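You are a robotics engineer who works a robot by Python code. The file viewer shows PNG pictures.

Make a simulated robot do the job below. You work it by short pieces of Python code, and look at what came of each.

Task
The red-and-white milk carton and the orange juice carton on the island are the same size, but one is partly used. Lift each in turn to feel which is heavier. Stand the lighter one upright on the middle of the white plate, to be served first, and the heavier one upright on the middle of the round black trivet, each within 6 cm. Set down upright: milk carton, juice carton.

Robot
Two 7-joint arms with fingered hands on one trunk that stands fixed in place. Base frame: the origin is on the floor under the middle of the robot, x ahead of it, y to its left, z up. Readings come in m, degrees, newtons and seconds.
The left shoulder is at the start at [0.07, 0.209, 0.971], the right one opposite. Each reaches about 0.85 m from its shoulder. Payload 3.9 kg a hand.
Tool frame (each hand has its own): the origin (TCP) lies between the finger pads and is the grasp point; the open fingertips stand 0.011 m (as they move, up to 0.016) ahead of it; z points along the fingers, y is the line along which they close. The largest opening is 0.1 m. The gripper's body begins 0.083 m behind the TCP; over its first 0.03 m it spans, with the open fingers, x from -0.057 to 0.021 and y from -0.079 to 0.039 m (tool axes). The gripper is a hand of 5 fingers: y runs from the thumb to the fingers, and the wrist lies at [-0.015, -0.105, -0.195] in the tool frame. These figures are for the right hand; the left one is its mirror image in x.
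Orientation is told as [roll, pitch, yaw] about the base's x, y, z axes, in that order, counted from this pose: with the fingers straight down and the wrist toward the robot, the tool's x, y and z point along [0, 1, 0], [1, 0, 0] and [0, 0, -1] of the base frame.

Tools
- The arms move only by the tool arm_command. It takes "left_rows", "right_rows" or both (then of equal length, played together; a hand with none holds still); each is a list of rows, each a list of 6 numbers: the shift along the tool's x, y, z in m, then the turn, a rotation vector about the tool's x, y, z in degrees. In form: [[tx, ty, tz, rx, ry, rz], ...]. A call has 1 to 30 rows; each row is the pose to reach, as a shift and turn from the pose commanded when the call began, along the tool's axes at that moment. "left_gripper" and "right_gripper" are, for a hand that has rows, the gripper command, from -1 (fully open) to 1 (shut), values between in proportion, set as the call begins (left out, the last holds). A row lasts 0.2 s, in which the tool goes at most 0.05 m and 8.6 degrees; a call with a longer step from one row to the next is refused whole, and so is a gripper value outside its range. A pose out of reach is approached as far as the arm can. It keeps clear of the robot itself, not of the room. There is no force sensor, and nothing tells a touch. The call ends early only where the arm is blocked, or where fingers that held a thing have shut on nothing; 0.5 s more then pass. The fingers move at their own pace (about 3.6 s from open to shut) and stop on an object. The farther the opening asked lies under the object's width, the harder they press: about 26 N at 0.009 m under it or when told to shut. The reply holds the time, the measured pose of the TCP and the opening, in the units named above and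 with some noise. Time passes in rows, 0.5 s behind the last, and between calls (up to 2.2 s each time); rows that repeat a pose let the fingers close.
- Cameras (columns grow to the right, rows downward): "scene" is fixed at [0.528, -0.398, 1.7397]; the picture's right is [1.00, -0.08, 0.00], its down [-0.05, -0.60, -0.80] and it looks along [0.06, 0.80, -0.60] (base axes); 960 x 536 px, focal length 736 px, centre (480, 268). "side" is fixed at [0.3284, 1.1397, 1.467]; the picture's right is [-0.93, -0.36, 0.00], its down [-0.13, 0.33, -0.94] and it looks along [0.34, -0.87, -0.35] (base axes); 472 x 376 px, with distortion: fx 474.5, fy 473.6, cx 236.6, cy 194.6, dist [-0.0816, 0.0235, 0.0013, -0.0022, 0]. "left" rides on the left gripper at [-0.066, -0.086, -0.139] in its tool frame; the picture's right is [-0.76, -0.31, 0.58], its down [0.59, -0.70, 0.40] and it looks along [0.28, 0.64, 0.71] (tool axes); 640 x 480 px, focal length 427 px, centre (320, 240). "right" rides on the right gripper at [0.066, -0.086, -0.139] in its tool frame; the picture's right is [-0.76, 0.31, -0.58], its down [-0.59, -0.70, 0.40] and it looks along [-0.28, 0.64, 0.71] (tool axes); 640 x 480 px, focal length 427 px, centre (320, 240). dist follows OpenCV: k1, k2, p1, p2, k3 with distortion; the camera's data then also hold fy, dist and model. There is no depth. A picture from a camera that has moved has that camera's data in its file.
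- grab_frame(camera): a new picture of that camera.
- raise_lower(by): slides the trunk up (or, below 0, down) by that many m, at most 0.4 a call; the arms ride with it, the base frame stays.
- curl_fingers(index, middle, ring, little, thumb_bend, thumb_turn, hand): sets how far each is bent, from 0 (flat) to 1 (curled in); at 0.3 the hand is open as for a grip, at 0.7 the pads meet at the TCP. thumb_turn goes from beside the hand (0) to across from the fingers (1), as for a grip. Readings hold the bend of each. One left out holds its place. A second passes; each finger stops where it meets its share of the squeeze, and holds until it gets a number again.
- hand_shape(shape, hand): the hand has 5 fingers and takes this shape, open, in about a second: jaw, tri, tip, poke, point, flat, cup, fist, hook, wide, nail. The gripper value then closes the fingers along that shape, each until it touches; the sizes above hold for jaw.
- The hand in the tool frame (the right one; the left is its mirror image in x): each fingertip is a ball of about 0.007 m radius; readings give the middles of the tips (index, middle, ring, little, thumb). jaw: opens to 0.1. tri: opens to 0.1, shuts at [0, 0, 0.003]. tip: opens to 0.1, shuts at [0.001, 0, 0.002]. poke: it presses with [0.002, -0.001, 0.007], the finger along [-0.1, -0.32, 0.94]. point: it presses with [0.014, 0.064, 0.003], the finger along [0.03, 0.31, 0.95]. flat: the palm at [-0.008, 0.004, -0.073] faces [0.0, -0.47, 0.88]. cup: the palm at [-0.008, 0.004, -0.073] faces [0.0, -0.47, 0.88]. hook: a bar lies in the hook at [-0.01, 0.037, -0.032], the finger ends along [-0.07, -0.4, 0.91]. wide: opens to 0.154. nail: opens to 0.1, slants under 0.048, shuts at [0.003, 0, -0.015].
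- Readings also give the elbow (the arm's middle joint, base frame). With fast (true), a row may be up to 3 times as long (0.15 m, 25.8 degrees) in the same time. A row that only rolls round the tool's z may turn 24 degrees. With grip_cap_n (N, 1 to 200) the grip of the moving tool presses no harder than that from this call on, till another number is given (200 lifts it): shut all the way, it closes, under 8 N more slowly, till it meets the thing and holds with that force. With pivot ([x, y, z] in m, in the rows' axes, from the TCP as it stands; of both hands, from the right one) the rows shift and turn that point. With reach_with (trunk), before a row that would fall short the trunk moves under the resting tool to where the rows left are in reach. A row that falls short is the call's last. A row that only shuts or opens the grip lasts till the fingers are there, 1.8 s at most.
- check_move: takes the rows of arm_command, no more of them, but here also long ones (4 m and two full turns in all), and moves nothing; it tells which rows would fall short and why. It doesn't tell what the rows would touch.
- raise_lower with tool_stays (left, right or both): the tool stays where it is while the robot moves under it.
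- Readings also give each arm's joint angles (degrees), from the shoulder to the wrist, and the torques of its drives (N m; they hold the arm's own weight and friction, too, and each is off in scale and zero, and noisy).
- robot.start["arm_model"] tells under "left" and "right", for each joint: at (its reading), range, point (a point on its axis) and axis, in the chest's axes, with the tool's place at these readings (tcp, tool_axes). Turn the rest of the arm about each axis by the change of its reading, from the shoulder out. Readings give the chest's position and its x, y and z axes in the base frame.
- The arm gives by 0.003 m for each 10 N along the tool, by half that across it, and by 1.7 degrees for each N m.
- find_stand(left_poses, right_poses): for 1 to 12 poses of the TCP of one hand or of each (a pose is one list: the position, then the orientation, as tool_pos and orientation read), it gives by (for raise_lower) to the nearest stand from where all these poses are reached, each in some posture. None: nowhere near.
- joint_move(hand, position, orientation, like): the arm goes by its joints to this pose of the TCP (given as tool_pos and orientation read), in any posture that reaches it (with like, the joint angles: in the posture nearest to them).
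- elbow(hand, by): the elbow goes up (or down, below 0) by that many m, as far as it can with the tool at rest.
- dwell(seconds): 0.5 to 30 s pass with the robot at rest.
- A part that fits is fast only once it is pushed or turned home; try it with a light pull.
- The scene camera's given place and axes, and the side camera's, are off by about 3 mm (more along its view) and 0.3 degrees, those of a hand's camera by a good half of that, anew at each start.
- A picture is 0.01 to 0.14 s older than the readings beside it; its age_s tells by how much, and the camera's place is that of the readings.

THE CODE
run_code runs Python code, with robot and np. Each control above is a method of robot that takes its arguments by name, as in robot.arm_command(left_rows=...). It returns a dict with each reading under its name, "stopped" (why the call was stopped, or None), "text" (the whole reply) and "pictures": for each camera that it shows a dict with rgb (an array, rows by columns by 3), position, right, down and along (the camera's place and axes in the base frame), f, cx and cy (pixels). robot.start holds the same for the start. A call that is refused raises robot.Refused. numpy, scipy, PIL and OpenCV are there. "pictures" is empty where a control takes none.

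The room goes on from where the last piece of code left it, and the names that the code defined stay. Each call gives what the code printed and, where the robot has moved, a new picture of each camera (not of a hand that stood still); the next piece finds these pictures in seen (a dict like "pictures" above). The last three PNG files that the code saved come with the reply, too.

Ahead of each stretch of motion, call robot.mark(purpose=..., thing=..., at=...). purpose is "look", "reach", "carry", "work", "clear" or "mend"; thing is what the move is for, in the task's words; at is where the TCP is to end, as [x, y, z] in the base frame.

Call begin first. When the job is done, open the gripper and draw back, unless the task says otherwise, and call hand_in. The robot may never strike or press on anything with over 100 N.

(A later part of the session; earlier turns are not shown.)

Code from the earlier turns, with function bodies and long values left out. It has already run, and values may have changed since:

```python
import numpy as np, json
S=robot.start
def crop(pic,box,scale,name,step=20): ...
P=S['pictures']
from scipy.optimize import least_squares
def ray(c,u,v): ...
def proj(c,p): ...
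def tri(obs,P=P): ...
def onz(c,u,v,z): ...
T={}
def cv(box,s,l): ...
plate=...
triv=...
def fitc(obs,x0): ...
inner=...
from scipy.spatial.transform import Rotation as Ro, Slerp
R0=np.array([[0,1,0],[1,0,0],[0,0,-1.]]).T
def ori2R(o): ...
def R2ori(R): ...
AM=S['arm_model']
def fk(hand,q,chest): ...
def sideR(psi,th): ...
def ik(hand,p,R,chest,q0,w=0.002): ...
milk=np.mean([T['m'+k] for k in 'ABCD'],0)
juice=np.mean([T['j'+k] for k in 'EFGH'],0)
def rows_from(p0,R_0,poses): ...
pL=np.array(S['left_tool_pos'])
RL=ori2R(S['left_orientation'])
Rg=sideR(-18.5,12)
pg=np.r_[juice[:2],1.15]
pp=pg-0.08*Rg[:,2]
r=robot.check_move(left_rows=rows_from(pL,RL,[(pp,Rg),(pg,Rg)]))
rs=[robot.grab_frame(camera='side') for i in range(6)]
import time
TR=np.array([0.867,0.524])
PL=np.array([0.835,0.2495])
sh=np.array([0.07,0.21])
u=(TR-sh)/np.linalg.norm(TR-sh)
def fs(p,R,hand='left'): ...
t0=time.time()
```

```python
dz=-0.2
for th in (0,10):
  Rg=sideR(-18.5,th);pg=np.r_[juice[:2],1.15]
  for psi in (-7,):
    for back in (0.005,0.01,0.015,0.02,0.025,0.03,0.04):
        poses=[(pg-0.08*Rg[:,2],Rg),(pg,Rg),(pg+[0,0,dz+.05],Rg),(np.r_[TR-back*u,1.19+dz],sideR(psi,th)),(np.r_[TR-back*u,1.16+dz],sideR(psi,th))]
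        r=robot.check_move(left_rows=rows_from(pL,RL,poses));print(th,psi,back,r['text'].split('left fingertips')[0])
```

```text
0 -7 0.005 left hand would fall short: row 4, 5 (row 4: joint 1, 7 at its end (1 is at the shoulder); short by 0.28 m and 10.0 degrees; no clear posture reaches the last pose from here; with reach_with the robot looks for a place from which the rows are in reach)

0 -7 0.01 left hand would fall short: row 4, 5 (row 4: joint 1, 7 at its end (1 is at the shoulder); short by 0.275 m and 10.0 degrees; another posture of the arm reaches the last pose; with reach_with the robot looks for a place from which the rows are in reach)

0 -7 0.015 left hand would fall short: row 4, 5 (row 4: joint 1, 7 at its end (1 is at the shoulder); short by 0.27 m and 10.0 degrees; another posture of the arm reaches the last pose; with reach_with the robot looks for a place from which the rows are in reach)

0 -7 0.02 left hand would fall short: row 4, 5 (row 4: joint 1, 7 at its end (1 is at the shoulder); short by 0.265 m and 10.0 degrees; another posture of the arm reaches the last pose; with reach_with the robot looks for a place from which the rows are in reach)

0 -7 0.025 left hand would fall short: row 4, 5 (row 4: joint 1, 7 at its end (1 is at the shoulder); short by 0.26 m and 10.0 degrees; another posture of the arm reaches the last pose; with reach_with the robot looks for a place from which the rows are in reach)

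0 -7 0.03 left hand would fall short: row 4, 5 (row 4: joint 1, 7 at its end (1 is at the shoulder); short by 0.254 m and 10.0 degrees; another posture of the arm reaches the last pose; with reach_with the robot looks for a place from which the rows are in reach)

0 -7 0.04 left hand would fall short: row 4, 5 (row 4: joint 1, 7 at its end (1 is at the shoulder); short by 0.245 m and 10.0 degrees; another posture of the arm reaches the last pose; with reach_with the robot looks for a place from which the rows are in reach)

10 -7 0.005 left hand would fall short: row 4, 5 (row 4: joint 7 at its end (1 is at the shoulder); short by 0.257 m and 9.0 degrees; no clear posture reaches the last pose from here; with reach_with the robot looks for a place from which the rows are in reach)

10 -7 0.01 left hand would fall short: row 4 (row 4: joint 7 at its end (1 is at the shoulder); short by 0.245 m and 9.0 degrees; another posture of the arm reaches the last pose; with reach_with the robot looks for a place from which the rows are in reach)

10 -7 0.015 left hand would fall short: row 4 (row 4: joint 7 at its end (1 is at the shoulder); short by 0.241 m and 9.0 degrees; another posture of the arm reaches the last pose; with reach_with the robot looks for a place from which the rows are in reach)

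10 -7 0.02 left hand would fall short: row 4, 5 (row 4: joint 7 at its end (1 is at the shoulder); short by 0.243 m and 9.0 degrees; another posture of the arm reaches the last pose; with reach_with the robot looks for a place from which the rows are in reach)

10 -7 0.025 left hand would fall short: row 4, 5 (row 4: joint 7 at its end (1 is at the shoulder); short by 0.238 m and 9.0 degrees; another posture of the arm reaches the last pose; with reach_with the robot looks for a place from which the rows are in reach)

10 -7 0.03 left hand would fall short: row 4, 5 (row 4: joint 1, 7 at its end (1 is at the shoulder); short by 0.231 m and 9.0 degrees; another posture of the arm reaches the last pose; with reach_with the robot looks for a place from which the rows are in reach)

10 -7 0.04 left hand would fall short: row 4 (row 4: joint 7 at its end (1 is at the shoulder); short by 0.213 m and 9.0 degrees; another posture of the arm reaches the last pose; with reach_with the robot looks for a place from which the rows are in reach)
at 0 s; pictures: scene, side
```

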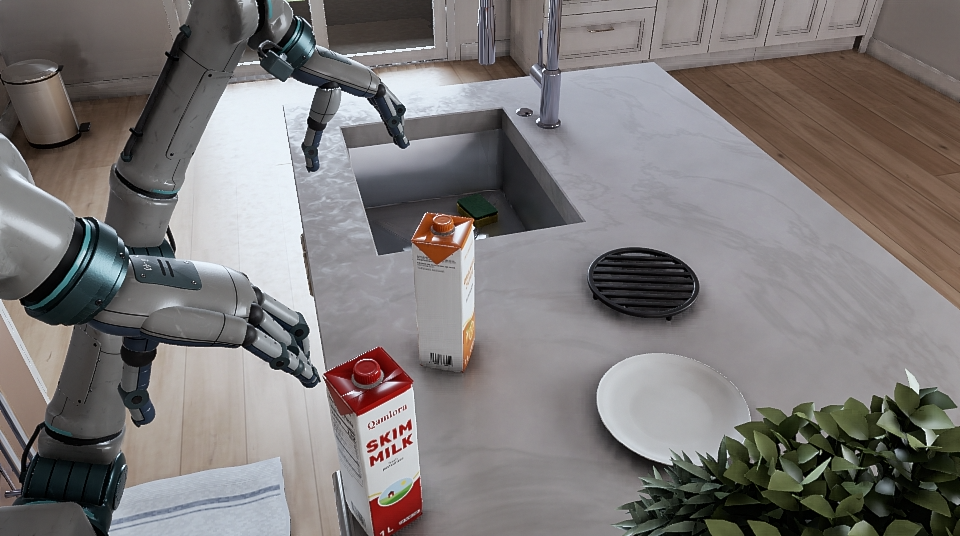

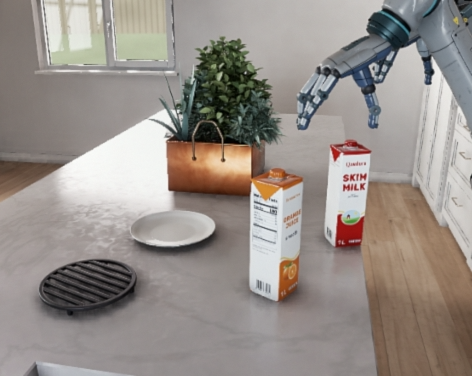

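```python
def rodr(a,t):
    K=np.array([[0,-a[2],a[1]],[a[2],0,-a[0]],[-a[1],a[0],0]]);return np.eye(3)+np.sin(t)*K+(1-np.cos(t))*K@K
MM={h:dict(p=np.array(AM[h]['point']),a=np.array(AM[h]['axis'])/np.linalg.norm(AM[h]['axis'],axis=1)[:,None],at=np.array(AM[h]['at']),tcp=np.array(AM[h]['tcp']),R=Ro.from_matrix(np.array(AM[h]['tool_axes']).T).as_matrix()) for h in AM}
def fk(hand,q,chest):
    m=MM[hand];R=np.eye(3);t=np.zeros(3);ps=[];ax=[];d=np.radians(np.asarray(q)-m['at'])
    for i in range(7):
        p=m['p'][i];a=m['a'][i]
        ps.append(R@p+t+chest);ax.append(R@a)
        Ri=rodr(a,d[i]);t=t+R@(p-Ri@p);R=R@Ri
    return R@m['tcp']+t+chest,R@m['R'],np.array(ps),np.array(ax)
def swivel(hand,ps,ax):
    s,w=ps[1],ps[5];n=(w-s)/np.linalg.norm(w-s)
    dn=np.array([0,0,-1.]);dn=dn-n*(dn@n);dn/=np.linalg.norm(dn)
    out=np.cross(n,dn)*(1 if hand=='left' else -1)
    e=np.cross(n,ax[3]);
    if e@(ps[3]-s)<0 and np.linalg.norm(w-s)<0.62: e=-e
    elif np.linalg.norm(w-s)>=0.62: e=e*SG[hand]
    return np.degrees(np.arctan2(e@out,e@dn))
SG={}
for h in AM:
    _,_,ps,ax=fk(h,[90,30,0,90,0,0,0],np.zeros(3));SG[h]=np.sign(np.cross(ps[5]-ps[1],ax[3])@(ps[3]-ps[1]))
    _,_,ps,ax=fk(h,S[h+'_joint angles'],np.array(S['chest position']));print(h,SG[h],swivel(h,ps,ax),ps[3],ps[5])
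wrap=lambda a:(a+180)%360-180
def iksw(hand,p,R,cz,phi,q0=None):
    chest=np.array([0,0.001,cz])
    def res(q):
        a,b,ps,ax=fk(hand,q,chest)
        return np.r_[(a-p)*10,Ro.from_matrix(b@R.T).as_rotvec()*2,np.radians(wrap(swivel(hand,ps,ax)-phi))*.5]
    best=None
    for g in ([q0] if q0 is not None else [])+[[40,30,0,90,0,-40,0],[40,30,60,90,90,-40,90],[60,30,-60,90,-90,-40,-90],[100,30,100,60,0,-90,0]]:
        s=least_squares(res,np.array(g,float),bounds=([-100,-60,-200,10.5,-400,-179,-400],[200,150,200,170,400,179,400]))
        if best is None or s.cost<best.cost: best=s
        if s.cost<1e-7:break
    q=wrap(best.x)
    if q[5]>0:q[4:]=wrap(np.array([q[4]+180,-q[5],q[6]+180]))
    q2=q.copy();q2[4:]=wrap(np.array([q[4]+180,-q[5],q[6]+180]))
    return q,q2,best.cost,fk(hand,q,chest)[2]
def show(nm,p,R,cz,phis=(0,30,60,90),hand='left'):
    for phi in phis:
        q,q2,c,ps=iksw(hand,p,R,cz,phi)
        print(nm,cz,phi,np.round(q),np.round(q2[4:]),'%.0e'%c,'elb',np.round(ps[3],2),'wr',np.round(ps[5],2))
Rg=sideR(-18.5,8);pg=np.r_[juice[:2],1.15]
for cz in (0.972,1.18):
    show('jpre',pg-.07*Rg[:,2],Rg,cz);show('j',pg,Rg,cz)
    Rm=sideR(-57,30);pm=np.r_[milk[:2],1.16];show('m',pm,Rm,cz)
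show('mid',np.array([.7,.46,1.2]),sideR(-12,8),1.18)
show('triv',np.r_[TR-.02*u,1.17],sideR(-7,8),1.18)
show('plate',np.r_[PL,1.16],sideR(-30,8),1.18)
show('plate30',np.r_[PL,1.16],sideR(-40,30),1.18)
```

```text
left 1.0 108.17514572311543 [0.1729 0.3069 1.2247] [0.3428 0.3732 1.5095]
right 1.0 153.26266612684387 [ 0.1445 -0.1824  1.2506] [ 0.2763 -0.0556  1.5351]
jpre 0.972 0 [  48.   33. -154.  130. -112. -127.  132.] [ 68. 127. -48.] 4e-23 elb [0.26 0.38 0.83] wr [0.26 0.38 1.17]
jpre 0.972 30 [  28.   58. -148.  130. -105. -107.  143.] [ 75. 107. -37.] 8e-23 elb [0.16 0.46 0.86] wr [0.26 0.38 1.17]
jpre 0.972 60 [ 142.  104.   85.  130. -102.  -82.  149.] [ 78.  82. -31.] 2e-25 elb [0.05 0.5  0.94] wr [0.26 0.38 1.17]
jpre 0.972 90 [  68.  119.  146.  130. -102.  -56.  156.] [ 78.  56. -24.] 2e-29 elb [-0.04  0.47  1.04] wr [0.26 0.38 1.17]
j 0.972 0 [  50.   23. -162.  124. -131. -116.  123.] [ 49. 116. -57.] 2e-19 elb [0.29 0.33 0.83] wr [0.32 0.35 1.16]
j 0.972 30 [  41.   50. -167.  124. -119. -104.  140.] [ 61. 104. -40.] 6e-25 elb [0.21 0.44 0.86] wr [0.32 0.35 1.16]
j 0.972 60 [  24.   78. -162.  124. -113.  -85.  153.] [ 67.  85. -27.] 2e-26 elb [0.12 0.49 0.93] wr [0.32 0.35 1.16]
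j 0.972 90 [  45.  106.  165.  124. -112.  -63.  164.] [ 68.  63. -16.] 1e-21 elb [0.04 0.49 1.04] wr [0.32 0.35 1.16]
m 0.972 0 [  71.   21.  177.  126.  -46. -179. -178.] [134. 179.   2.] 1e-02 elb [0.34 0.31 0.91] wr [0.28 0.23 1.24]
m 0.972 30 [  75.   32.  170.  126.  169. -154.   37.] [ -11.  154. -143.] 4e-19 elb [0.32 0.36 0.94] wr [0.27 0.22 1.24]
m 0.972 60 [  89.   59.  150.  126. -143. -114.   76.] [  37.  114. -104.] 4e-30 elb [0.23 0.45 0.99] wr [0.27 0.22 1.24]
m 0.972 90 [153.  72.  80. 126. -66. -81. 139.] [114.  81. -41.] 5e-23 elb [0.13 0.48 1.07] wr [0.27 0.22 1.24]
jpre 1.18 0 [   4.    3. -139.  145. -133.  -81.   96.] [ 47.  81. -84.] 2e-25 elb [0.11 0.25 0.9 ] wr [0.26 0.38 1.17]
jpre 1.18 30 [ -16.   26. -137.  145. -136.  -67.  118.] [ 44.  67. -62.] 7e-23 elb [0.02 0.35 0.93] wr [0.26 0.38 1.17]
jpre 1.18 60 [ 136.  134.   55.  144. -145.  -54.  145.] [ 35.  54. -35.] 2e-26 elb [-0.05  0.43  1.04] wr [0.26 0.38 1.17]
jpre 1.18 90 [  90.  124.   88.  144. -161.  -46. -179.] [19. 46.  1.] 4e-21 elb [-0.07  0.46  1.18] wr [0.26 0.38 1.17]
j 1.18 0 [   8.    5. -151.  136. -148.  -74.   99.] [ 32.  74. -81.] 6e-28 elb [0.14 0.25 0.9 ] wr [0.32 0.35 1.16]
j 1.18 30 [ 174.  149.   26.  136. -149.  -67.  126.] [ 31.  67. -54.] 3e-22 elb [0.07 0.37 0.94] wr [0.32 0.35 1.16]
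j 1.18 60 [ 154.  124.   34.  136. -154.  -61.  155.] [ 26.  61. -25.] 4e-23 elb [0.03 0.46 1.04] wr [0.32 0.35 1.16]
j 1.18 90 [  93.  106.   84.  136. -161.  -57. -173.] [19. 57.  7.] 3e-24 elb [0.02 0.49 1.17] wr [0.32 0.35 1.16]
m 1.18 0 [  19.    1. -176.  152. -113. -132.  116.] [ 67. 132. -64.] 5e-22 elb [0.19 0.22 0.92] wr [0.27 0.22 1.24]
m 1.18 30 [-163.  149.    4.  152.  179. -113.   55.] [  -1.  113. -125.] 4e-24 elb [0.17 0.36 0.95] wr [0.27 0.22 1.24]
m 1.18 60 [-167.  119.    6.  152. -158.  -88.   86.] [ 22.  88. -94.] 4e-20 elb [0.13 0.46 1.05] wr [0.27 0.22 1.24]
m 1.18 90 [  82.   93.  115.  152. -110.  -63.  147.] [ 70.  63. -33.] 2e-25 elb [0.08 0.5  1.19] wr [0.27 0.22 1.24]
mid 1.18 0 [  38.   16. -161.   97. -164.  -64.  103.] [ 16.  64. -77.] 1e-17 elb [0.26 0.3  0.98] wr [0.49 0.4  1.21]
mid 1.18 30 [  33.   39. -177.   97. -158.  -63.  129.] [ 22.  63. -51.] 3e-24 elb [0.22 0.39 1.01] wr [0.49 0.4  1.21]
mid 1.18 60 [  38.   63.  161.   97. -153.  -59.  154.] [ 27.  59. -26.] 8e-27 elb [0.18 0.46 1.09] wr [0.49 0.4  1.21]
mid 1.18 90 [ 101.   77.   82.   97. -151.  -54.  179.] [29. 54. -1.] 1e-21 elb [0.16 0.48 1.19] wr [0.49 0.4  1.21]
triv 1.18 0 [  70.   20. -173.   34.  165.  -28.  113.] [-15.  28. -67.] 8e-22 elb [0.33 0.31 1.12] wr [0.64 0.44 1.18]
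triv 1.18 30 [ 72.  30. 158.  34. 178. -30. 132.] [ -2.  30. -48.] 3e-30 elb [0.32 0.34 1.13] wr [0.64 0.44 1.18]
triv 1.18 60 [  79.   37.  126.   34. -169.  -31.  151.] [ 11.  31. -29.] 2e-25 elb [0.31 0.36 1.15] wr [0.64 0.44 1.18]
triv 1.18 90 [  90.   40.   90.   34. -157.  -29.  168.] [ 23.  29. -12.] 2e-25 elb [0.31 0.37 1.18] wr [0.64 0.44 1.18]
plate 1.18 0 [  51.    4. -177.   71.  165.  -44.   77.] [ -15.   44. -103.] 4e-23 elb [0.31 0.23 1.02] wr [0.61 0.26 1.17]
plate 1.18 30 [ 54.  22. 159.  71. 170. -45. 103.] [-10.  45. -77.] 2e-27 elb [0.31 0.31 1.04] wr [0.61 0.26 1.17]
plate 1.18 60 [  66.   37.  129.   71. -163.  -43.  152.] [ 17.  43. -28.] 2e-28 elb [0.3  0.36 1.1 ] wr [0.61 0.26 1.17]
plate 1.18 90 [  89.   43.   90.   71. -160.  -41.  178.] [20. 41. -2.] 1e-29 elb [0.3  0.38 1.18] wr [0.61 0.26 1.17]
plate30 1.18 0 [  64.    7. -177.   60.  168.  -68.   46.] [ -12.   68. -134.] 3e-19 elb [0.34 0.24 1.08] wr [0.63 0.28 1.24]
plate30 1.18 30 [  66.   22.  157.   60. -173.  -64.   64.] [   7.   64. -116.] 2e-26 elb [0.33 0.31 1.1 ] wr [0.63 0.28 1.24]
plate30 1.18 60 [  78.   35.  126.   60. -153.  -54.   81.] [ 27.  54. -99.] 7e-22 elb [0.32 0.36 1.14] wr [0.63 0.28 1.24]
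plate30 1.18 90 [  97.   40.   89.   60. -133.  -42.   98.] [ 47.  42. -82.] 2e-28 elb [0.31 0.37 1.21] wr [0.63 0.28 1.24]
at 0 s; pictures: none, as the robot has not moved
```

```python
def show(nm,p,R,cz,phis=(90,110,130,150,180),hand='left'):
    q0=[130,50,60,100,0,-90,0]
    for phi in phis:
        q,q2,c,ps=iksw(hand,p,R,cz,phi,q0)
        print(nm,cz,phi,np.round(q),np.round(q2[4:]),'%.0e'%c,'elb',np.round(ps[3],2),'wr',np.round(ps[5],2))
for cz in (1.10,1.18):
    show('start',pL,RL,cz)
    show('jpre',pg-.07*Rg[:,2],Rg,cz);show('j',pg,Rg,cz)
    Rm=sideR(-57,50);show('m50',pm,Rm,cz)
    Rm=sideR(33,8);show('m33',pm,Rm,cz)
show('mid',np.array([.7,.46,1.2]),sideR(-12,8),1.18)
show('triv',np.r_[TR-.02*u,1.17],sideR(-7,8),1.18)
show('plate',np.r_[PL,1.16],sideR(-30,8),1.18)
show('plate50',np.r_[PL,1.16],sideR(-35,50),1.18)
```

```text
78.   85. -143.] 2e-20 elb [0.04 0.3  1.38] wr [0.34 0.37 1.51]
start 1.1 180 [-175.   -3.  -31.   80.   27.  -81.   16.] [-153.   81. -164.] 6e-21 elb [0.07 0.21 1.39] wr [0.34 0.37 1.51]
jpre 1.1 90 [  86.  123.  109.  142. -135.  -49.  169.] [ 45.  49. -11.] 1e-23 elb [-0.06  0.47  1.12] wr [0.26 0.38 1.17]
jpre 1.1 110 [  57.  133.  129.  142. -148.  -39. -168.] [32. 39. 12.] 1e-18 elb [-0.07  0.44  1.21] wr [0.26 0.38 1.17]
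jpre 1.1 130 [  39.  147.  138.  142. -168.  -34. -137.] [12. 34. 43.] 7e-28 elb [-0.06  0.38  1.29] wr [0.26 0.38 1.17]
jpre 1.1 150 [-160.   14.  -39.  142.  168.  -40.  -91.] [-12.  40.  89.] 2e-03 elb [-0.    0.3   1.37] wr [0.26 0.38 1.17]
jpre 1.1 180 [-174.   -5.  -41.  142.  160.  -50.  -58.] [-20.  50. 122.] 6e-26 elb [0.06 0.2  1.39] wr [0.26 0.38 1.17]
j 1.1 90 [  79.  106.  112.  135. -172.  -59.  146.] [  8.  59. -34.] 2e-22 elb [0.02 0.49 1.12] wr [0.32 0.35 1.16]
j 1.1 110 [  39.  119.  145.  135. -174.  -51.  170.] [  6.  51. -10.] 2e-27 elb [0.01 0.47 1.21] wr [0.32 0.35 1.16]
j 1.1 130 [  22.  136.  153.  135.  179.  -45. -164.] [-1. 45. 16.] 4e-21 elb [0.02 0.42 1.29] wr [0.32 0.35 1.16]
j 1.1 150 [-168.   27.  -25.  135. -169.  -44. -113.] [11. 44. 67.] 2e-23 elb [0.04 0.35 1.35] wr [0.32 0.35 1.16]
j 1.1 180 [178.   1. -29. 135. 176. -48. -71.] [ -4.  48. 109.] 1e-26 elb [0.1  0.23 1.39] wr [0.32 0.35 1.16]
m50 1.1 90 [122.  72. 100. 134. -68. -99. 142.] [112.  99. -38.] 1e-22 elb [0.17 0.47 1.17] wr [0.3  0.19 1.3 ]
m50 1.1 110 [174.  65.  46. 134. -66. -77. 134.] [114.  77. -46.] 9e-27 elb [0.11 0.46 1.24] wr [0.3  0.19 1.3 ]
m50 1.1 130 [-166.   49.   24.  134.  -61.  -57.  125.] [119.  57. -55.] 9e-30 elb [0.05 0.42 1.3 ] wr [0.3  0.19 1.3 ]
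m50 1.1 150 [-160.   35.   16.  133.  -52.  -43.  114.] [128.  43. -66.] 1e-03 elb [0.01 0.37 1.34] wr [0.3  0.19 1.3 ]
m50 1.1 180 [-160.   19.   12.  130.  -32.  -32.   96.] [148.  32. -84.] 3e-02 elb [0.   0.3  1.37] wr [0.31 0.18 1.3 ]
m33 1.1 90 [ 151.    6.   54.  115.    4. -179.  -47.] [-176.  179.  133.] 2e-01 elb [0.22 0.22 1.35] wr [ 0.35 -0.05  1.18]
m33 1.1 110 [ 152.    5.   53.  114.    5. -179.  -47.] [-175.  179.  133.] 8e-02 elb [0.22 0.21 1.35] wr [ 0.35 -0.05  1.18]
m33 1.1 130 [ 153.    3.   52.  114.    6. -179.  -47.] [-174.  179.  133.] 3e-02 elb [0.22 0.2  1.35] wr [ 0.35 -0.06  1.18]
m33 1.1 150 [ 153.    2.   52.  113.    7. -179.  -47.] [-173.  179.  133.] 2e-03 elb [0.22 0.2  1.35] wr [ 0.35 -0.06  1.17]
m33 1.1 180 [ 167.  -12.   43.  113.  -21. -131.  -93.] [159. 131.  87.] 2e-25 elb [0.15 0.13 1.37] wr [ 0.35 -0.06  1.17]
start 1.18 90 [-172.   65.   31.   98.  -43. -115.   78.] [ 137.  115. -102.] 1e-29 elb [0.08 0.46 1.32] wr [0.34 0.37 1.51]
start 1.18 110 [-162.   49.   10.   98.  -37.  -96.   65.] [ 143.   96. -115.] 2e-29 elb [0.04 0.43 1.37] wr [0.34 0.37 1.51]
start 1.18 130 [-160.   33.   -3.   98.  -27.  -81.   51.] [ 153.   81. -129.] 8e-27 elb [0.02 0.37 1.42] wr [0.34 0.37 1.51]
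start 1.18 150 [-163.   17.  -13.   98.  -11.  -70.   35.] [ 169.   70. -145.] 1e-23 elb [0.02 0.3  1.45] wr [0.34 0.37 1.51]
start 1.18 180 [-172.   -5.  -30.   98.   22.  -64.    9.] [-158.   64. -171.] 7e-26 elb [0.05 0.2  1.47] wr [0.34 0.37 1.51]
jpre 1.18 90 [  90.  124.   88.  144. -161.  -46. -179.] [19. 46.  1.] 2e-19 elb [-0.07  0.46  1.18] wr [0.26 0.38 1.17]
jpre 1.18 110 [  57.  128.  113.  144. -173.  -45. -151.] [ 7. 45. 29.] 1e-19 elb [-0.05  0.45  1.27] wr [0.26 0.38 1.17]
jpre 1.18 130 [  32.  138.  129.  145.  151.  -49. -150.] [-29.  49.  30.] 1e-25 elb [-0.02  0.42  1.36] wr [0.26 0.38 1.17]
jpre 1.18 150 [-166.   28.  -43.  144.  172.  -56.  -98.] [-8. 56. 82.] 1e-21 elb [0.03 0.36 1.42] wr [0.26 0.38 1.17]
jpre 1.18 180 [173.   6. -41. 144. 173. -70. -64.] [ -7.  70. 116.] 3e-27 elb [0.13 0.26 1.46] wr [0.26 0.38 1.17]
j 1.18 90 [ 93. 106.  84. 136. 169. -57. 157.] [-11.  57. -23.] 4e-21 elb [0.02 0.49 1.17] wr [0.32 0.35 1.16]
j 1.18 110 [ 36. 113. 133. 136. 164. -56. 180.] [-16.  56.  -0.] 6e-22 elb [0.03 0.48 1.27] wr [0.32 0.35 1.16]
j 1.18 130 [  12.  129.  149.  136.  159.  -57. -158.] [-21.  57.  22.] 1e-29 elb [0.06 0.44 1.35] wr [0.32 0.35 1.16]
j 1.18 150 [  -0.  146.  153.  136.  154.  -60. -136.] [-26.  60.  44.] 1e-26 elb [0.1  0.38 1.41] wr [0.32 0.35 1.16]
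j 1.18 180 [ 165.    8.  -28.  136.  149.  -67. -107.] [-31.  67.  73.] 7e-25 elb [0.17 0.26 1.45] wr [0.32 0.35 1.16]
m50 1.18 90 [107.  78. 101. 144. -84. -92. 143.] [ 96.  92. -37.] 3e-20 elb [0.15 0.49 1.21] wr [0.3  0.19 1.3 ]
m50 1.18 110 [174.  69.  34. 144. -84. -71. 141.] [ 96.  71. -39.] 1e-30 elb [0.11 0.47 1.3 ] wr [0.3  0.19 1.3 ]
m50 1.18 130 [-170.   50.   17.  144.  -83.  -50.  138.] [ 97.  50. -42.] 2e-18 elb [0.06 0.43 1.37] wr [0.3  0.19 1.3 ]
m50 1.18 150 [-164.   31.   10.  144.  -79.  -29.  133.] [101.  29. -47.] 2e-27 elb [0.03 0.35 1.43] wr [0.3  0.19 1.3 ]
m50 1.18 180 [-160.    2.    5.  144.   26.   -5.   29.] [-154.    5. -151.] 5e-06 elb [-0.    0.22  1.46] wr [0.3  0.19 1.3 ]
m33 1.18 90 [ 140.    3.   52.  116.    4. -179.  -34.] [-176.  179.  146.] 1e-01 elb [0.27 0.2  1.39] wr [ 0.35 -0.05  1.18]
m33 1.18 110 [ 140.    2.   51.  116.    5. -179.  -34.] [-175.  179.  146.] 6e-02 elb [0.27 0.19 1.39] wr [ 0.35 -0.06  1.18]
m33 1.18 130 [ 141.    0.   51.  115.    6. -179.  -34.] [-174.  179.  146.] 2e-02 elb [0.27 0.19 1.39] wr [ 0.35 -0.06  1.18]
m33 1.18 150 [ 141.   -1.   50.  114.    7. -179.  -34.] [-173.  179.  146.] 2e-04 elb [0.26 0.18 1.39] wr [ 0.35 -0.06  1.17]
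m33 1.18 180 [ 159.  -19.   40.  114.  -24. -123.  -86.] [156. 123.  94.] 6e-23 elb [0.19 0.1  1.42] wr [ 0.35 -0.06  1.17]
mid 1.18 90 [ 101.   77.   82.   97. -180.  -54.  151.] [  0.  54. -29.] 3e-21 elb [0.16 0.48 1.19] wr [0.49 0.4  1.21]
mid 1.18 110 [ 145.   67.   28.   97. -178.  -49.  171.] [ 2. 49. -9.] 1e-22 elb [0.16 0.47 1.27] wr [0.49 0.4  1.21]
mid 1.18 130 [ 155.   52.    7.   97. -178.  -45. -167.] [ 2. 45. 13.] 3e-26 elb [0.17 0.44 1.33] wr [0.49 0.4  1.21]
mid 1.18 150 [ 155.   36.   -5.   97.  180.  -42. -144.] [-0. 42. 36.] 2e-24 elb [0.19 0.38 1.38] wr [0.49 0.4  1.21]
mid 1.18 180 [ 150.   13.  -21.   97.  172.  -39. -106.] [-8. 39. 74.] 3e-20 elb [0.23 0.28 1.41] wr [0.49 0.4  1.21]
triv 1.18 90 [  90.   40.   90.   34. -172.  -29.  154.] [  8.  29. -26.] 4e-24 elb [0.31 0.37 1.18] wr [0.64 0.44 1.18]
triv 1.18 110 [  98.   39.   66.   34. -163.  -27.  166.] [ 17.  27. -14.] 1e-24 elb [0.31 0.37 1.2 ] wr [0.64 0.44 1.18]
triv 1.18 130 [ 105.   35.   43.   34. -155.  -24.  180.] [25. 24. -0.] 5e-18 elb [0.31 0.36 1.22] wr [0.64 0.44 1.18]
triv 1.18 150 [ 109.   30.   22.   34. -148.  -21. -166.] [32. 21. 14.] 9e-21 elb [0.32 0.34 1.24] wr [0.64 0.44 1.18]
triv 1.18 180 [ 110.   20.   -7.   34. -140.  -14. -141.] [40. 14. 39.] 1e-28 elb [0.33 0.31 1.24] wr [0.64 0.44 1.18]
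plate 1.18 90 [ 89.  43.  90.  71. 179. -41. 157.] [ -1.  41. -23.] 1e-28 elb [0.3  0.38 1.18] wr [0.61 0.26 1.17]
plate 1.18 110 [ 105.   40.   64.   71. -179.  -38.  176.] [ 1. 38. -4.] 4e-21 elb [0.3  0.38 1.23] wr [0.61 0.26 1.17]
plate 1.18 130 [ 117.   33.   41.   71. -178.  -36. -164.] [ 2. 36. 16.] 4e-29 elb [0.31 0.35 1.28] wr [0.61 0.26 1.17]
plate 1.18 150 [ 124.   22.   22.   71. -179.  -34. -142.] [ 1. 34. 38.] 3e-28 elb [0.31 0.31 1.31] wr [0.61 0.26 1.17]
plate 1.18 180 [ 128.    4.   -3.   71.  177.  -31. -107.] [-3. 31. 73.] 5e-27 elb [0.32 0.23 1.33] wr [0.61 0.26 1.17]
plate50 1.18 90 [102.  26.  89.  42. -97. -66. 110.] [ 83.  66. -70.] 1e-28 elb [0.34 0.31 1.23] wr [0.66 0.24 1.3 ]
plate50 1.18 110 [110.  24.  67.  42. -82. -59. 110.] [ 98.  59. -70.] 4e-24 elb [0.33 0.3  1.26] wr [0.66 0.24 1.3 ]
plate50 1.18 130 [117.  20.  46.  42. -66. -51. 107.] [114.  51. -73.] 2e-22 elb [0.33 0.29 1.29] wr [0.66 0.24 1.3 ]
plate50 1.18 150 [122.  14.  26.  42. -46. -44. 101.] [134.  44. -79.] 1e-22 elb [0.33 0.27 1.31] wr [0.66 0.24 1.3 ]
plate50 1.18 180 [124.   3.  -2.  42.  -8. -37.  86.] [172.  37. -94.] 2e-24 elb [0.33 0.22 1.32] wr [0.66 0.24 1.3 ]
at 0 s; pictures: none, as the robot has not moved
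```

```python
def iksw(hand,p,R,cz,phi,sg,q0=None):
    chest=np.array([0,0.001,cz]);lo,hi=np.array(AM[hand]['range']).T.copy();lo[3]=11
    if sg>0: lo[5]=0
    else: hi[5]=0
    def res(q):
        a,b,ps,ax=fk(hand,q,chest)
        return np.r_[(a-p)*10,Ro.from_matrix(b@R.T).as_rotvec()*2,np.radians(wrap(swivel(hand,ps,ax)-phi))*.5]
    sols=[]
    for g4 in ([130,50,40,100],[40,70,130,100],[40,120,120,130],[150,120,40,130]):
      for g3 in ([0,60*sg,0],[120,60*sg,-120],[-120,60*sg,120]):
        s=least_squares(res,np.array(g4+g3,float),bounds=(lo,hi),max_nfev=40)
        if s.cost<1e-6:
            if not any(np.abs(s.x-x).max()<3 for x in sols): sols.append(s.x)
            break
    return sols
def show(nm,p,R,cz,phis=(60,80,100,120,150),hand='left',sgs=(1,-1)):
    for sg in sgs:
      for phi in phis:
        for q in iksw(hand,p,R,cz,phi,sg):
            ps=fk(hand,q,np.array([0,0.001,cz]))[2]
            print(nm,cz,phi,np.round(q),'elb',np.round(ps[3],2),'wr',np.round(ps[5],2))
t0=time.time()
for cz in (0.972,1.14):
    show('jpre',pg-.07*Rg[:,2],Rg,cz);show('j',pg,Rg,cz)
    show('m40',pm,sideR(-57,40),cz)
print(time.time()-t0)
```

```text
jpre 0.972 60 [142. 104.  85. 130.  31.  82. -78.] elb [0.05 0.5  0.94] wr [0.26 0.38 1.17]
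jpre 0.972 80 [ 82. 112. 137. 130.  43.  65. -62.] elb [-0.01  0.48  1.01] wr [0.26 0.38 1.17]
jpre 0.972 60 [ 142.  104.   85.  130. -102.  -82.  149.] elb [0.05 0.5  0.94] wr [0.26 0.38 1.17]
jpre 0.972 80 [  82.  112.  137.  130. -102.  -65.  154.] elb [-0.01  0.48  1.01] wr [0.26 0.38 1.17]
m40 0.972 60 [  96.   52.  145.  119.   28.  130. -120.] elb [0.26 0.43 1.02] wr [0.28 0.21 1.27]
m40 0.972 80 [ 123.   64.  114.  119.   54.  106. -104.] elb [0.19 0.46 1.06] wr [0.28 0.21 1.27]
m40 0.972 100 [166.  64.  67. 119.  75.  85. -96.] elb [0.12 0.46 1.11] wr [0.28 0.21 1.27]
m40 0.972 60 [  96.   52.  145.  119.  -58. -130.  154.] elb [0.26 0.43 1.02] wr [0.28 0.21 1.27]
m40 0.972 80 [ 123.   64.  114.  119.  -59. -106.  143.] elb [0.19 0.46 1.06] wr [0.28 0.21 1.27]
m40 0.972 100 [166.  64.  67. 119. -56. -85. 133.] elb [0.12 0.46 1.11] wr [0.28 0.21 1.27]
j 1.14 60 [159. 120.  37. 136.  -0.  66. -63.] elb [0.04 0.47 1.01] wr [0.32 0.35 1.16]
j 1.14 80 [120. 108.  68. 136.  -0.  60. -40.] elb [0.02 0.49 1.1 ] wr [0.32 0.35 1.16]
j 1.14 100 [ 57. 110. 124. 136.  -3.  55. -17.] elb [0.02 0.49 1.19] wr [0.32 0.35 1.16]
j 1.14 120 [ 26. 124. 147. 136.  -8.  52.   8.] elb [0.03 0.46 1.28] wr [0.32 0.35 1.16]
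j 1.14 60 [ 159.  120.   37.  136. -144.  -66.  154.] elb [0.05 0.47 1.01] wr [0.32 0.35 1.16]
j 1.14 80 [ 120.  108.   68.  136. -148.  -60.  172.] elb [0.02 0.49 1.1 ] wr [0.32 0.35 1.16]
28.07604455947876
at 0 s; pictures: none, as the robot has not moved
```

```python
cz=1.14
show('start',pL,RL,cz,sgs=(-1,))
show('mid',np.array([.7,.46,1.2]),sideR(-12,8),cz)
show('triv',np.r_[TR-.02*u,1.17],sideR(-7,8),cz)
show('plate',np.r_[PL,1.16],sideR(-30,8),cz)
show('plate40',np.r_[PL,1.16],sideR(-35,40),cz)
```

```text
start 1.14 60 [ 132.   68.  104.   90.  -34. -157.  105.] elb [0.17 0.47 1.24] wr [0.34 0.37 1.51]
start 1.14 80 [ 170.   65.   56.   90.  -40. -130.   84.] elb [0.11 0.46 1.28] wr [0.34 0.37 1.51]
mid 1.14 80 [ 80.  76. 112.  96.   5.  57. -44.] elb [0.17 0.48 1.13] wr [0.49 0.4  1.21]
mid 1.14 100 [138.  72.  44.  96.   9.  51. -25.] elb [0.16 0.48 1.21] wr [0.49 0.4  1.21]
mid 1.14 120 [157.  58.  15.  96.  11.  45.  -4.] elb [0.16 0.45 1.28] wr [0.49 0.4  1.21]
mid 1.14 150 [160.  34.  -5.  96.   7.  37.  33.] elb [0.18 0.37 1.35] wr [0.49 0.4  1.21]
mid 1.14 80 [  80.   76.  112.   96. -145.  -57.  167.] elb [0.17 0.48 1.13] wr [0.49 0.4  1.21]
triv 1.14 60 [ 84.  37. 124.  33.   1.  33. -52.] elb [0.32 0.36 1.13] wr [0.64 0.44 1.18]
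triv 1.14 80 [ 91.  39. 100.  33.  11.  31. -41.] elb [0.31 0.37 1.15] wr [0.64 0.44 1.18]
triv 1.14 100 [ 99.  39.  76.  33.  21.  29. -29.] elb [0.31 0.37 1.17] wr [0.64 0.44 1.18]
triv 1.14 120 [106.  36.  53.  33.  32.  25. -17.] elb [0.31 0.36 1.19] wr [0.64 0.44 1.18]
triv 1.14 150 [112.  29.  21.  33.  46.  19.   1.] elb [0.32 0.34 1.21] wr [0.64 0.44 1.18]
triv 1.14 60 [  84.   37.  124.   33. -162.  -33.  145.] elb [0.32 0.36 1.13] wr [0.64 0.44 1.18]
triv 1.14 80 [  91.   39.  100.   33. -153.  -31.  155.] elb [0.31 0.37 1.15] wr [0.64 0.44 1.18]
triv 1.14 100 [  99.   39.   76.   33. -144.  -29.  165.] elb [0.31 0.37 1.17] wr [0.64 0.44 1.18]
plate 1.14 60 [ 71.  37. 128.  70.  -1.  46. -56.] elb [0.31 0.36 1.08] wr [0.61 0.26 1.17]
plate 1.14 80 [ 85.  42. 103.  70.   4.  43. -39.] elb [0.3  0.38 1.13] wr [0.61 0.26 1.17]
plate 1.14 100 [102.  42.  76.  70.   8.  40. -20.] elb [0.3  0.38 1.18] wr [0.61 0.26 1.17]
plate 1.14 120 [116.  37.  51.  70.  10.  36.  -0.] elb [0.3  0.36 1.23] wr [0.61 0.26 1.17]
plate 1.14 150 [129.  22.  21.  70.   9.  30.  33.] elb [0.3  0.31 1.29] wr [0.61 0.26 1.17]
plate 1.14 60 [  71.   37.  128.   70. -157.  -46.  148.] elb [0.31 0.36 1.08] wr [0.61 0.26 1.17]
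plate 1.14 80 [  85.   42.  103.   70. -153.  -43.  164.] elb [0.3  0.38 1.13] wr [0.61 0.26 1.17]
plate40 1.14 60 [  89.   28.  123.   50.   21.   71. -108.] elb [0.34 0.32 1.15] wr [0.64 0.25 1.27]
plate40 1.14 80 [ 98.  31. 100.  50.  38.  64. -99.] elb [0.33 0.33 1.18] wr [0.64 0.25 1.27]
plate40 1.14 100 [109.  31.  77.  50.  56.  55. -92.] elb [0.32 0.33 1.22] wr [0.64 0.25 1.27]
plate40 1.14 120 [118.  27.  55.  50.  76.  46. -88.] elb [0.31 0.32 1.25] wr [0.64 0.25 1.27]
plate40 1.14 150 [128.  17.  24.  50. 111.  33. -89.] elb [0.31 0.28 1.29] wr [0.64 0.25 1.27]
plate40 1.14 60 [  89.   28.  123.   50. -120.  -71.  111.] elb [0.34 0.32 1.15] wr [0.64 0.25 1.27]
plate40 1.14 80 [  98.   31.  100.   50. -107.  -64.  115.] elb [0.33 0.33 1.18] wr [0.64 0.25 1.27]
plate40 1.14 100 [109.  31.  77.  50. -94. -55. 117.] elb [0.32 0.33 1.22] wr [0.64 0.25 1.27]
plate40 1.14 120 [118.  27.  55.  50. -80. -46. 117.] elb [0.31 0.32 1.25] wr [0.64 0.25 1.27]
plate40 1.14 150 [128.  17.  24.  50. -52. -33. 108.] elb [0.31 0.28 1.29] wr [0.64 0.25 1.27]
at 0 s; pictures: none, as the robot has not moved
```

```python
CZ=1.12;ch=np.array([0,0.001,CZ])
Rg=sideR(-18.5,8);pg=np.r_[juice[:2],1.15]-0.006*Rg[:,2]
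qs=np.array(S['left_joint angles'])
def jpath(q0,q1,ch,n=11,pr=True):
    pts=np.array([fk('left',q0+(q1-q0)*s,ch)[0] for s in np.linspace(0,1,n)])
    a,b=pts[0],pts[-1];t=np.clip((pts-a)@(b-a)/((b-a)@(b-a)),0,1)
    dev=np.linalg.norm(pts-(a+t[:,None]*(b-a)),axis=1).max()
    if pr: print(np.round(pts,3))
    return round(dev,3),round(np.linalg.norm(np.diff(pts,axis=0),axis=1).sum(),3),round(pts[:,2].min(),3)
for pe,Re in ((np.array([0.48,0.412,1.32]),Rg),(np.array([0.50,0.405,1.33]),sideR(-18.5,0))):
  for phi in (70,80,90,100):
    for q in iksw('left',pe,Re,CZ,phi,1):
        print(pe,phi,np.round(q),jpath(qs,q,ch,21,False))
        if phi==80: jpath(qs,q,ch)
```

```text
[0.48  0.412 1.32 ] 70 [101. 104. 123. 128.  38.  75. -70.] (np.float64(0.231), np.float64(0.661), np.float64(1.32))
[0.48  0.412 1.32 ] 80 [ 78. 111. 142. 128.  44.  66. -63.] (np.float64(0.226), np.float64(0.656), np.float64(1.32))
[[0.445 0.402 1.463]
 [0.535 0.327 1.405]
 [0.577 0.257 1.387]
 [0.589 0.223 1.406]
 [0.59  0.234 1.441]
 [0.586 0.28  1.471]
 [0.577 0.34  1.482]
 [0.561 0.393 1.471]
 [0.541 0.425 1.439]
 [0.514 0.429 1.389]
 [0.48  0.412 1.32 ]]
[0.5   0.405 1.33 ] 70 [113. 101. 108. 128.  28.  70. -60.] (np.float64(0.226), np.float64(0.603), np.float64(1.33))
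[0.5   0.405 1.33 ] 80 [ 80. 107. 138. 128.  32.  63. -50.] (np.float64(0.226), np.float64(0.619), np.float64(1.33))
[[0.445 0.402 1.463]
 [0.536 0.329 1.404]
 [0.58  0.26  1.38 ]
 [0.596 0.219 1.39 ]
 [0.599 0.217 1.42 ]
 [0.597 0.25  1.449]
 [0.59  0.302 1.463]
 [0.577 0.354 1.458]
 [0.558 0.392 1.433]
 [0.532 0.408 1.39 ]
 [0.5   0.405 1.33 ]]
at 0 s; pictures: none, as the robot has not moved
```

```python
from scipy.interpolate import PchipInterpolator
def jac(hand,q,ch):
    p,R,ps,ax=fk(hand,q,ch);return p,R,np.vstack([np.cross(ax,p-ps).T,ax.T]),ps,ax
def track(hand,q,ch,poses):
    lo,hi=np.array(AM[hand]['range']).T;q=np.array(q,float);out=[]
    for pt,Rt in poses:
        for it in range(30):
            p,R,J,ps,ax=jac(hand,q,ch);e=np.r_[pt-p,Ro.from_matrix(Rt@R.T).as_rotvec()]
            if np.linalg.norm(e)<1e-4:break
            W=np.ones(7)
            for k in range(3):
                Jw=J*W;dq=np.degrees(Jw.T@np.linalg.solve(Jw@Jw.T+1e-5*np.eye(6),e))
                bad=((q>=hi-1e-6)&(dq>0))|((q<=lo+1e-6)&(dq<0))
                if not bad.any():break
                W[bad]=0
            dq*=min(1,4/np.abs(dq).max());q=np.clip(q+dq,lo,hi)
        out.append((q.copy(),np.linalg.norm(e[:3]),swivel(hand,ps,ax),ps[3],ps[5]))
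    return out
def lin(way,n=10):
    o=[]
    for (a,Ra),(b,Rb) in zip(way[:-1],way[1:]):
        sl=Slerp([0,1],Ro.from_matrix([Ra,Rb]))
        o+=[(a+(b-a)*s,sl(s).as_matrix()) for s in np.linspace(0,1,n+1)[1:]]
    return o
up=np.array([0,0,1.])
Rm=sideR(-57,45);pm=np.r_[milk[:2],1.168]
def seq(pe,Re): return [('pe',pe,Re),('j',pg,Rg),('jl',pg+.04*up,Rg),('j',pg,Rg),('out',pg-.04*Rg[:,2]+.12*up,sideR(-22,15)),('mpre',pm-.05*Rm[:,2]+.05*up,Rm),('m',pm,Rm),('ml',pm+.04*up,Rm),
  ('pl',np.r_[PL,1.2],sideR(-35,45)),('pl0',np.r_[PL,1.175],sideR(-35,45)),('plout',np.r_[PL,1.27]+[-.07,.04,0],sideR(-35,40)),('jpre',pg-.04*Rg[:,2]+.14*up,Rg),('j',pg,Rg),('jl',pg+.04*up,Rg),('tr',np.r_[TR-.022*u,1.19],sideR(-7,8)),('tr0',np.r_[TR-.022*u,1.168],sideR(-7,8))]
for pe in (np.array([0.51,0.40,1.31]),np.array([0.53,0.38,1.32])):
  for phi in (55,60,65,70,80):
    for q in iksw('left',pe,Rg,CZ,phi,1):
        print(pe,phi,np.round(q),jpath(qs,q,ch,21,False))
        sq=seq(pe,Rg);o=track('left',q,ch,lin([s[1:] for s in sq]))
        print('   maxerr',max(x[1] for x in o))
        if phi in(65,) :
            for s,x in zip(sq[1:],o[9::10]): print('     ',s[0],np.round(x[0]),round(x[1],4),round(x[2]),np.round(x[3],2),np.round(x[4],2))
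```

```text
[0.51 0.4  1.31] 65 [150.  98.  74. 127.  27.  81. -73.] (np.float64(0.199), np.float64(0.581), np.float64(1.31))
   maxerr 4.488265773045575e-05
      j [139. 111.  55. 136.   4.  64. -53.] 0.0 71 [0.03 0.49 1.05] [0.32 0.36 1.16]
      jl [142. 107.  60. 134.  11.  68. -57.] 0.0 71 [0.04 0.49 1.06] [0.32 0.36 1.2 ]
      j [139. 111.  55. 136.   4.  64. -53.] 0.0 71 [0.03 0.49 1.05] [0.32 0.36 1.16]
      out [147. 102.  77. 127.  34.  82. -84.] 0.0 62 [0.06 0.5  1.09] [0.28 0.38 1.31]
      mpre [ 150.   75.   83.  128.   65.   96. -103.] 0.0 87 [0.12 0.48 1.21] [0.27 0.23 1.38]
      m [141.  76.  77. 139.  56.  86. -89.] 0.0 95 [0.14 0.48 1.19] [0.29 0.2  1.3 ]
      ml [145.  73.  80. 133.  60.  89. -93.] 0.0 95 [0.14 0.48 1.21] [0.29 0.2  1.34]
      pl [ 113.   19.   77.   29.   66.   64. -113.] 0.0 101 [0.33 0.28 1.22] [0.65 0.25 1.33]
      pl0 [ 112.   23.   76.   37.   64.   62. -107.] 0.0 102 [0.33 0.3  1.22] [0.65 0.25 1.3 ]
      plout [ 125.   39.   75.   58.   61.   69. -104.] 0.0 97 [0.27 0.37 1.25] [0.57 0.29 1.38]
      jpre [144. 102.  79. 129.  27.  80. -74.] 0.0 64 [0.06 0.5  1.09] [0.28 0.37 1.31]
      j [135. 110.  59. 136.   5.  63. -50.] 0.0 73 [0.03 0.49 1.06] [0.32 0.36 1.16]
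      jl [137. 107.  64. 134.  11.  67. -56.] 0.0 73 [0.04 0.49 1.07] [0.32 0.36 1.2 ]
      tr [107.  36.  60.  31.  38.  27. -32.] 0.0 112 [0.31 0.36 1.18] [0.64 0.44 1.2 ]
      tr0 [106.  37.  60.  33.  32.  27. -25.] 0.0 113 [0.31 0.36 1.17] [0.64 0.44 1.18]
[0.51 0.4  1.31] 70 [115.  98. 106. 127.  30.  77. -69.] (np.float64(0.232), np.float64(0.631), np.float64(1.31))
   maxerr 8.275825259427936e-05
[0.51 0.4  1.31] 80 [ 74. 104. 144. 127.  36.  69. -61.] (np.float64(0.233), np.float64(0.658), np.float64(1.31))
   maxerr 4.553679857269129e-05
[0.53 0.38 1.32] 70 [170.  92.  52. 124.  25.  83. -69.] (np.float64(0.186), np.float64(0.541), np.float64(1.32))
   maxerr 4.714401442520377e-05
at 0 s; pictures: none, as the robot has not moved
```

```python
FL=lambda a:[float(x) for x in a]
LOG=[]
def rep(r,hands=('left',)):
    LOG.append(r);print('t',r['t'],'stopped',r['stopped'],'chest',r['chest position'])
    for h in hands:
        for k in ('tool_pos','orientation','width','bend','joint angles','joint torques','elbow'): print('  ',h,k,r[f'{h}_{k}'])
    return r
pe=np.array([0.51,0.40,1.33])
cands=[]
for phi in (58,60,61,62,63,64,66):
    for q in iksw('left',pe,Rg,CZ,phi,1):
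        d=jpath(qs,q,ch,21,False);print(phi,np.round(q),d);cands.append((abs(q[0]-156),q))
qe=min(cands,key=lambda c:c[0])[1];print(qe)
robot.mark(purpose='reach',thing='orange juice carton',at=FL(pg))
r=rep(robot.raise_lower(by=0.15),('left','right'))
try:
    r=rep(robot.joint_move(hand='left',position=FL(pe),orientation=FL(R2ori(Rg)),like=FL(qe)))
    print(r['text'][:300])
except robot.Refused as e: print('refused',e)
```

```text
63 [167.  96.  59. 124.  27.  84. -76.] (np.float64(0.183), np.float64(0.571), np.float64(1.33))
64 [159.  95.  67. 124.  28.  84. -75.] (np.float64(0.194), np.float64(0.584), np.float64(1.33))
66 [139.  95.  87. 124.  29.  82. -74.] (np.float64(0.218), np.float64(0.614), np.float64(1.33))
[158.8653  95.397   67.1558 123.9255  27.8664  83.6821 -75.4574]
t 2.3 stopped None chest [0.0004, 0.0005, 1.1221]
   left tool_pos [0.4454, 0.4021, 1.4636]
   left orientation [0.1, -0.2, 24.2]
   left width 0.0998
   left bend [0.3, 0.3, 0.3, 0.3, 0.3, 0.98]
   left joint angles [162.6, 23.6, 41.6, 22.9, -11.2, -138.5, 59.4]
   left joint torques [9.07, -6.72, 2.31, -1.96, -0.04, 0.27, -0.04]
   left elbow [0.172, 0.3073, 1.3704]
   right tool_pos [0.3656, 0.0007, 1.4893]
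   right orientation [-0.1, -0.1, 24.0]
   right width 0.0999
   right bend [0.3, 0.3, 0.3, 0.3, 0.3, 0.98]
   right joint angles [168.0, 0.2, 61.1, 30.8, 19.7, -136.1, 65.2]
   right joint torques [5.87, 3.95, 1.37, -4.59, -0.15, 0.19, 0.0]
   right elbow [0.1431, -0.1842, 1.4013]
refused it found no way there; nothing moved
at 2 s; pictures: scene, right, left, side
```

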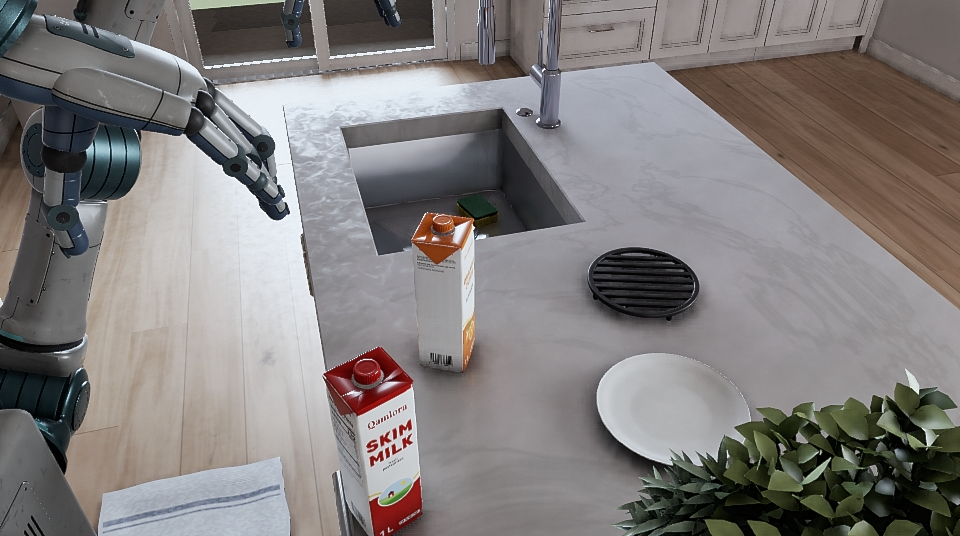

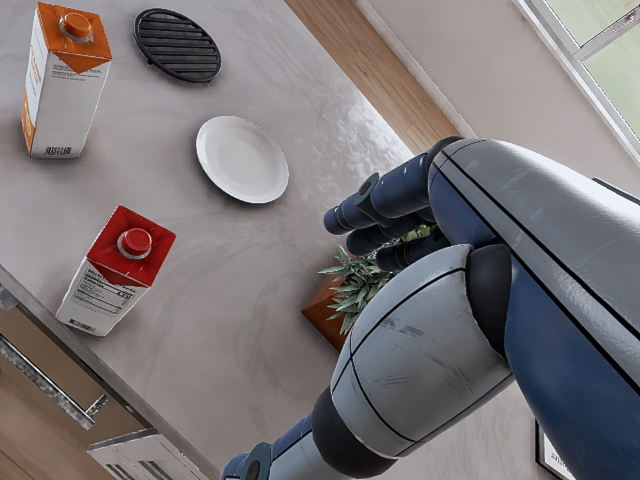

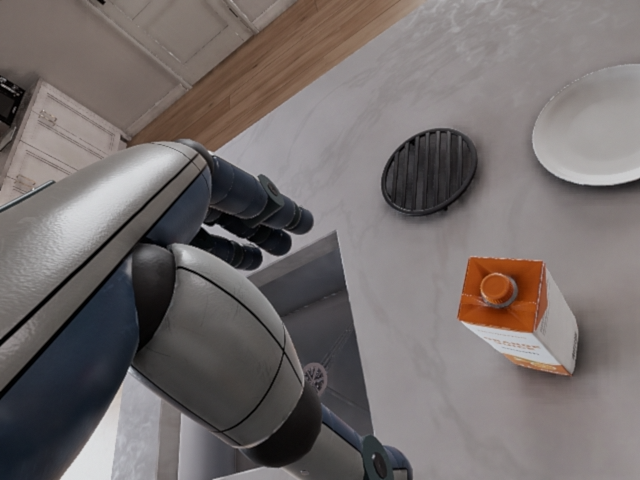

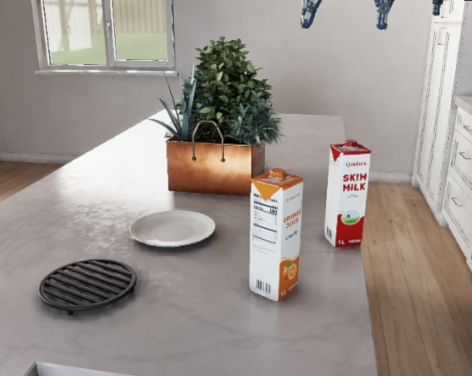

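```python
from scipy.optimize import minimize
qs=np.array(r['left_joint angles']);ch=np.array(r['chest position'])
lo,hi=np.array(AM['left']['range']).T
def stats(q):
    F=[fk('left',qs+(q-qs)*s,ch) for s in np.linspace(0,1,13)];pts=np.array([f[0] for f in F])
    a,b=pts[0],pts[-1];t=np.clip((pts-a)@(b-a)/((b-a)@(b-a)),0,1)
    dev=np.linalg.norm(pts-(a+t[:,None]*(b-a)),axis=1).max()
    return dev,np.linalg.norm(np.diff(pts,axis=0),axis=1).sum(),pts,F[-1][1]
def cost(q,wo):
    dev,L,pts,R=stats(q);b=pts[-1]
    return L+np.linalg.norm(b-[.50,.405,1.27])+wo*np.linalg.norm(Ro.from_matrix(R@Rg.T).as_rotvec())+300*max(0,dev-.14)**2+500*max(0,1.33-b[2])**2+500*max(0,b[2]-pts[:,2].min())**2
res={}
for wo in (0.15,0.4,1):
    s=minimize(cost,qe,args=(wo,),bounds=[(60,158),(20,115),(20,130),(40,130),(-60,80),(40,100),(-110,60)],method='SLSQP',options=dict(maxiter=200,ftol=1e-7,eps=1e-2))
    dev,L,pts,R=stats(s.x);res[wo]=s.x
    print(wo,np.round(s.x),dev,L,R2ori(R),np.degrees(np.linalg.norm(Ro.from_matrix(R@Rg.T).as_rotvec())));print(np.round(pts[::2],3))
    o=track('left',s.x,ch,lin([(pts[-1],R),(np.array([.50,.405,1.28]),Rg),(pg,Rg)]));print([(np.round(x[0]),round(x[1],4),round(x[2])) for x in o[9::10]])
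```

```text
0.15 [158. 110.  50. 128.  -7.  40. -36.] 0.11113395093628423 0.3073699153340834 [-108.1639  -17.9151   69.1252] 32.01285677461046
[[0.446 0.402 1.465]
 [0.525 0.377 1.413]
 [0.573 0.345 1.387]
 [0.59  0.328 1.386]
 [0.585 0.337 1.389]
 [0.561 0.367 1.375]
 [0.523 0.396 1.329]]
[(array([149., 105.,  72., 132.,  25.,  79., -73.]), np.float64(0.0), 63), (array([141., 112.,  54., 136.,   4.,  64., -53.]), np.float64(0.0), 70)]
0.4 [158. 108.  52. 126.   4.  41. -44.] 0.11954779398603298 0.3225879524911853 [-104.4249  -15.6762   66.9308] 28.177817461281126
[[0.446 0.402 1.465]
 [0.524 0.369 1.418]
 [0.568 0.332 1.402]
 [0.583 0.318 1.409]
 [0.578 0.336 1.414]
 [0.56  0.373 1.391]
 [0.53  0.4   1.328]]
[(array([151., 105.,  70., 132.,  25.,  80., -74.]), np.float64(0.0), 62), (array([143., 113.,  52., 136.,   4.,  65., -55.]), np.float64(0.0), 69)]
1 [158. 105.  66. 117.  34.  63. -81.] 0.14754259025268923 0.5407630670603755 [-88.1531  -3.9716  70.0394] 7.508206247795825
[[0.446 0.402 1.465]
 [0.524 0.341 1.447]
 [0.551 0.305 1.485]
 [0.551 0.335 1.534]
 [0.546 0.412 1.534]
 [0.54  0.479 1.458]
 [0.516 0.481 1.327]]
[(array([154., 105.,  67., 132.,  24.,  81., -75.]), np.float64(0.0), 61), (array([147., 114.,  49., 136.,   4.,  65., -57.]), np.float64(0.0), 68)]
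at 2 s; pictures: none, as the robot has not moved
```

```python
# crude hand model (left): spheres in the tool frame
def capsule(a,b,ra,rb,n=7): return [(np.array(a)+(np.array(b)-np.array(a))*s,ra+(rb-ra)*s) for s in np.linspace(0,1,n)]
HS=[]
for t in S['left_fingertips'][:4]:
    mid=[t[0],0.054,t[2]-.035];HS+=capsule(t,mid,.007,.01)+capsule(mid,[t[0]*.9,0.025,-0.075],.01,.014)
HS+=capsule([0,-.058,.003],[0,-.056,-.045],.007,.012)+capsule([0,-.056,-.045],[0,-.04,-.10],.012,.02)
for x in (0,.018,.035): HS+=capsule([x,0.015,-0.09],[x*.5+.008,-.06,-.14],.022,.028)
HS+=capsule([.015,-.06,-.14],[.015,-.105,-.195],.04,.055)+[(np.array([-.066,-.086,-.139]),.03)]
HP=np.array([h[0] for h in HS]);HR=np.array([h[1] for h in HS])
def clear(p,R,c,yaw,z0=.986,hand='left'):
    W=p+(HP*([1,1,1] if hand=='left' else [-1,1,1]))@R.T
    L=(W-[c[0],c[1],z0+.11])@Ro.from_euler('z',yaw,degrees=True).as_matrix()
    def box(L,h):
        d=np.abs(L)-h;return np.linalg.norm(np.maximum(d,0),axis=1)+np.minimum(d.max(1),0)
    return float((np.minimum(box(L,[.034,.034,.11]),box(L-[0,0,.117],[.015,.015,.008]))-HR).min())
qe=res[0.15];pe,Re,_,_=fk('left',qe,ch)
cl=[min(clear(*fk('left',qs+(qe-qs)*s,ch)[:2],juice,-18.5),clear(*fk('left',qs+(qe-qs)*s,ch)[:2],milk,33)) for s in np.linspace(0,1,11)];print(np.round(cl,3))
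assert min(cl)>0.04
robot.mark(purpose='reach',thing='orange juice carton',at=FL(pg))
try:
    r=rep(robot.joint_move(hand='left',position=FL(pe),orientation=FL(R2ori(Re)),like=FL(qe)))
except robot.Refused as e: print('refused',e)
```

```text
[0.237 0.199 0.173 0.147 0.136 0.133 0.124 0.1   0.086 0.08  0.07 ]
refused it found no way there; nothing moved
at 2 s; pictures: scene, side
```

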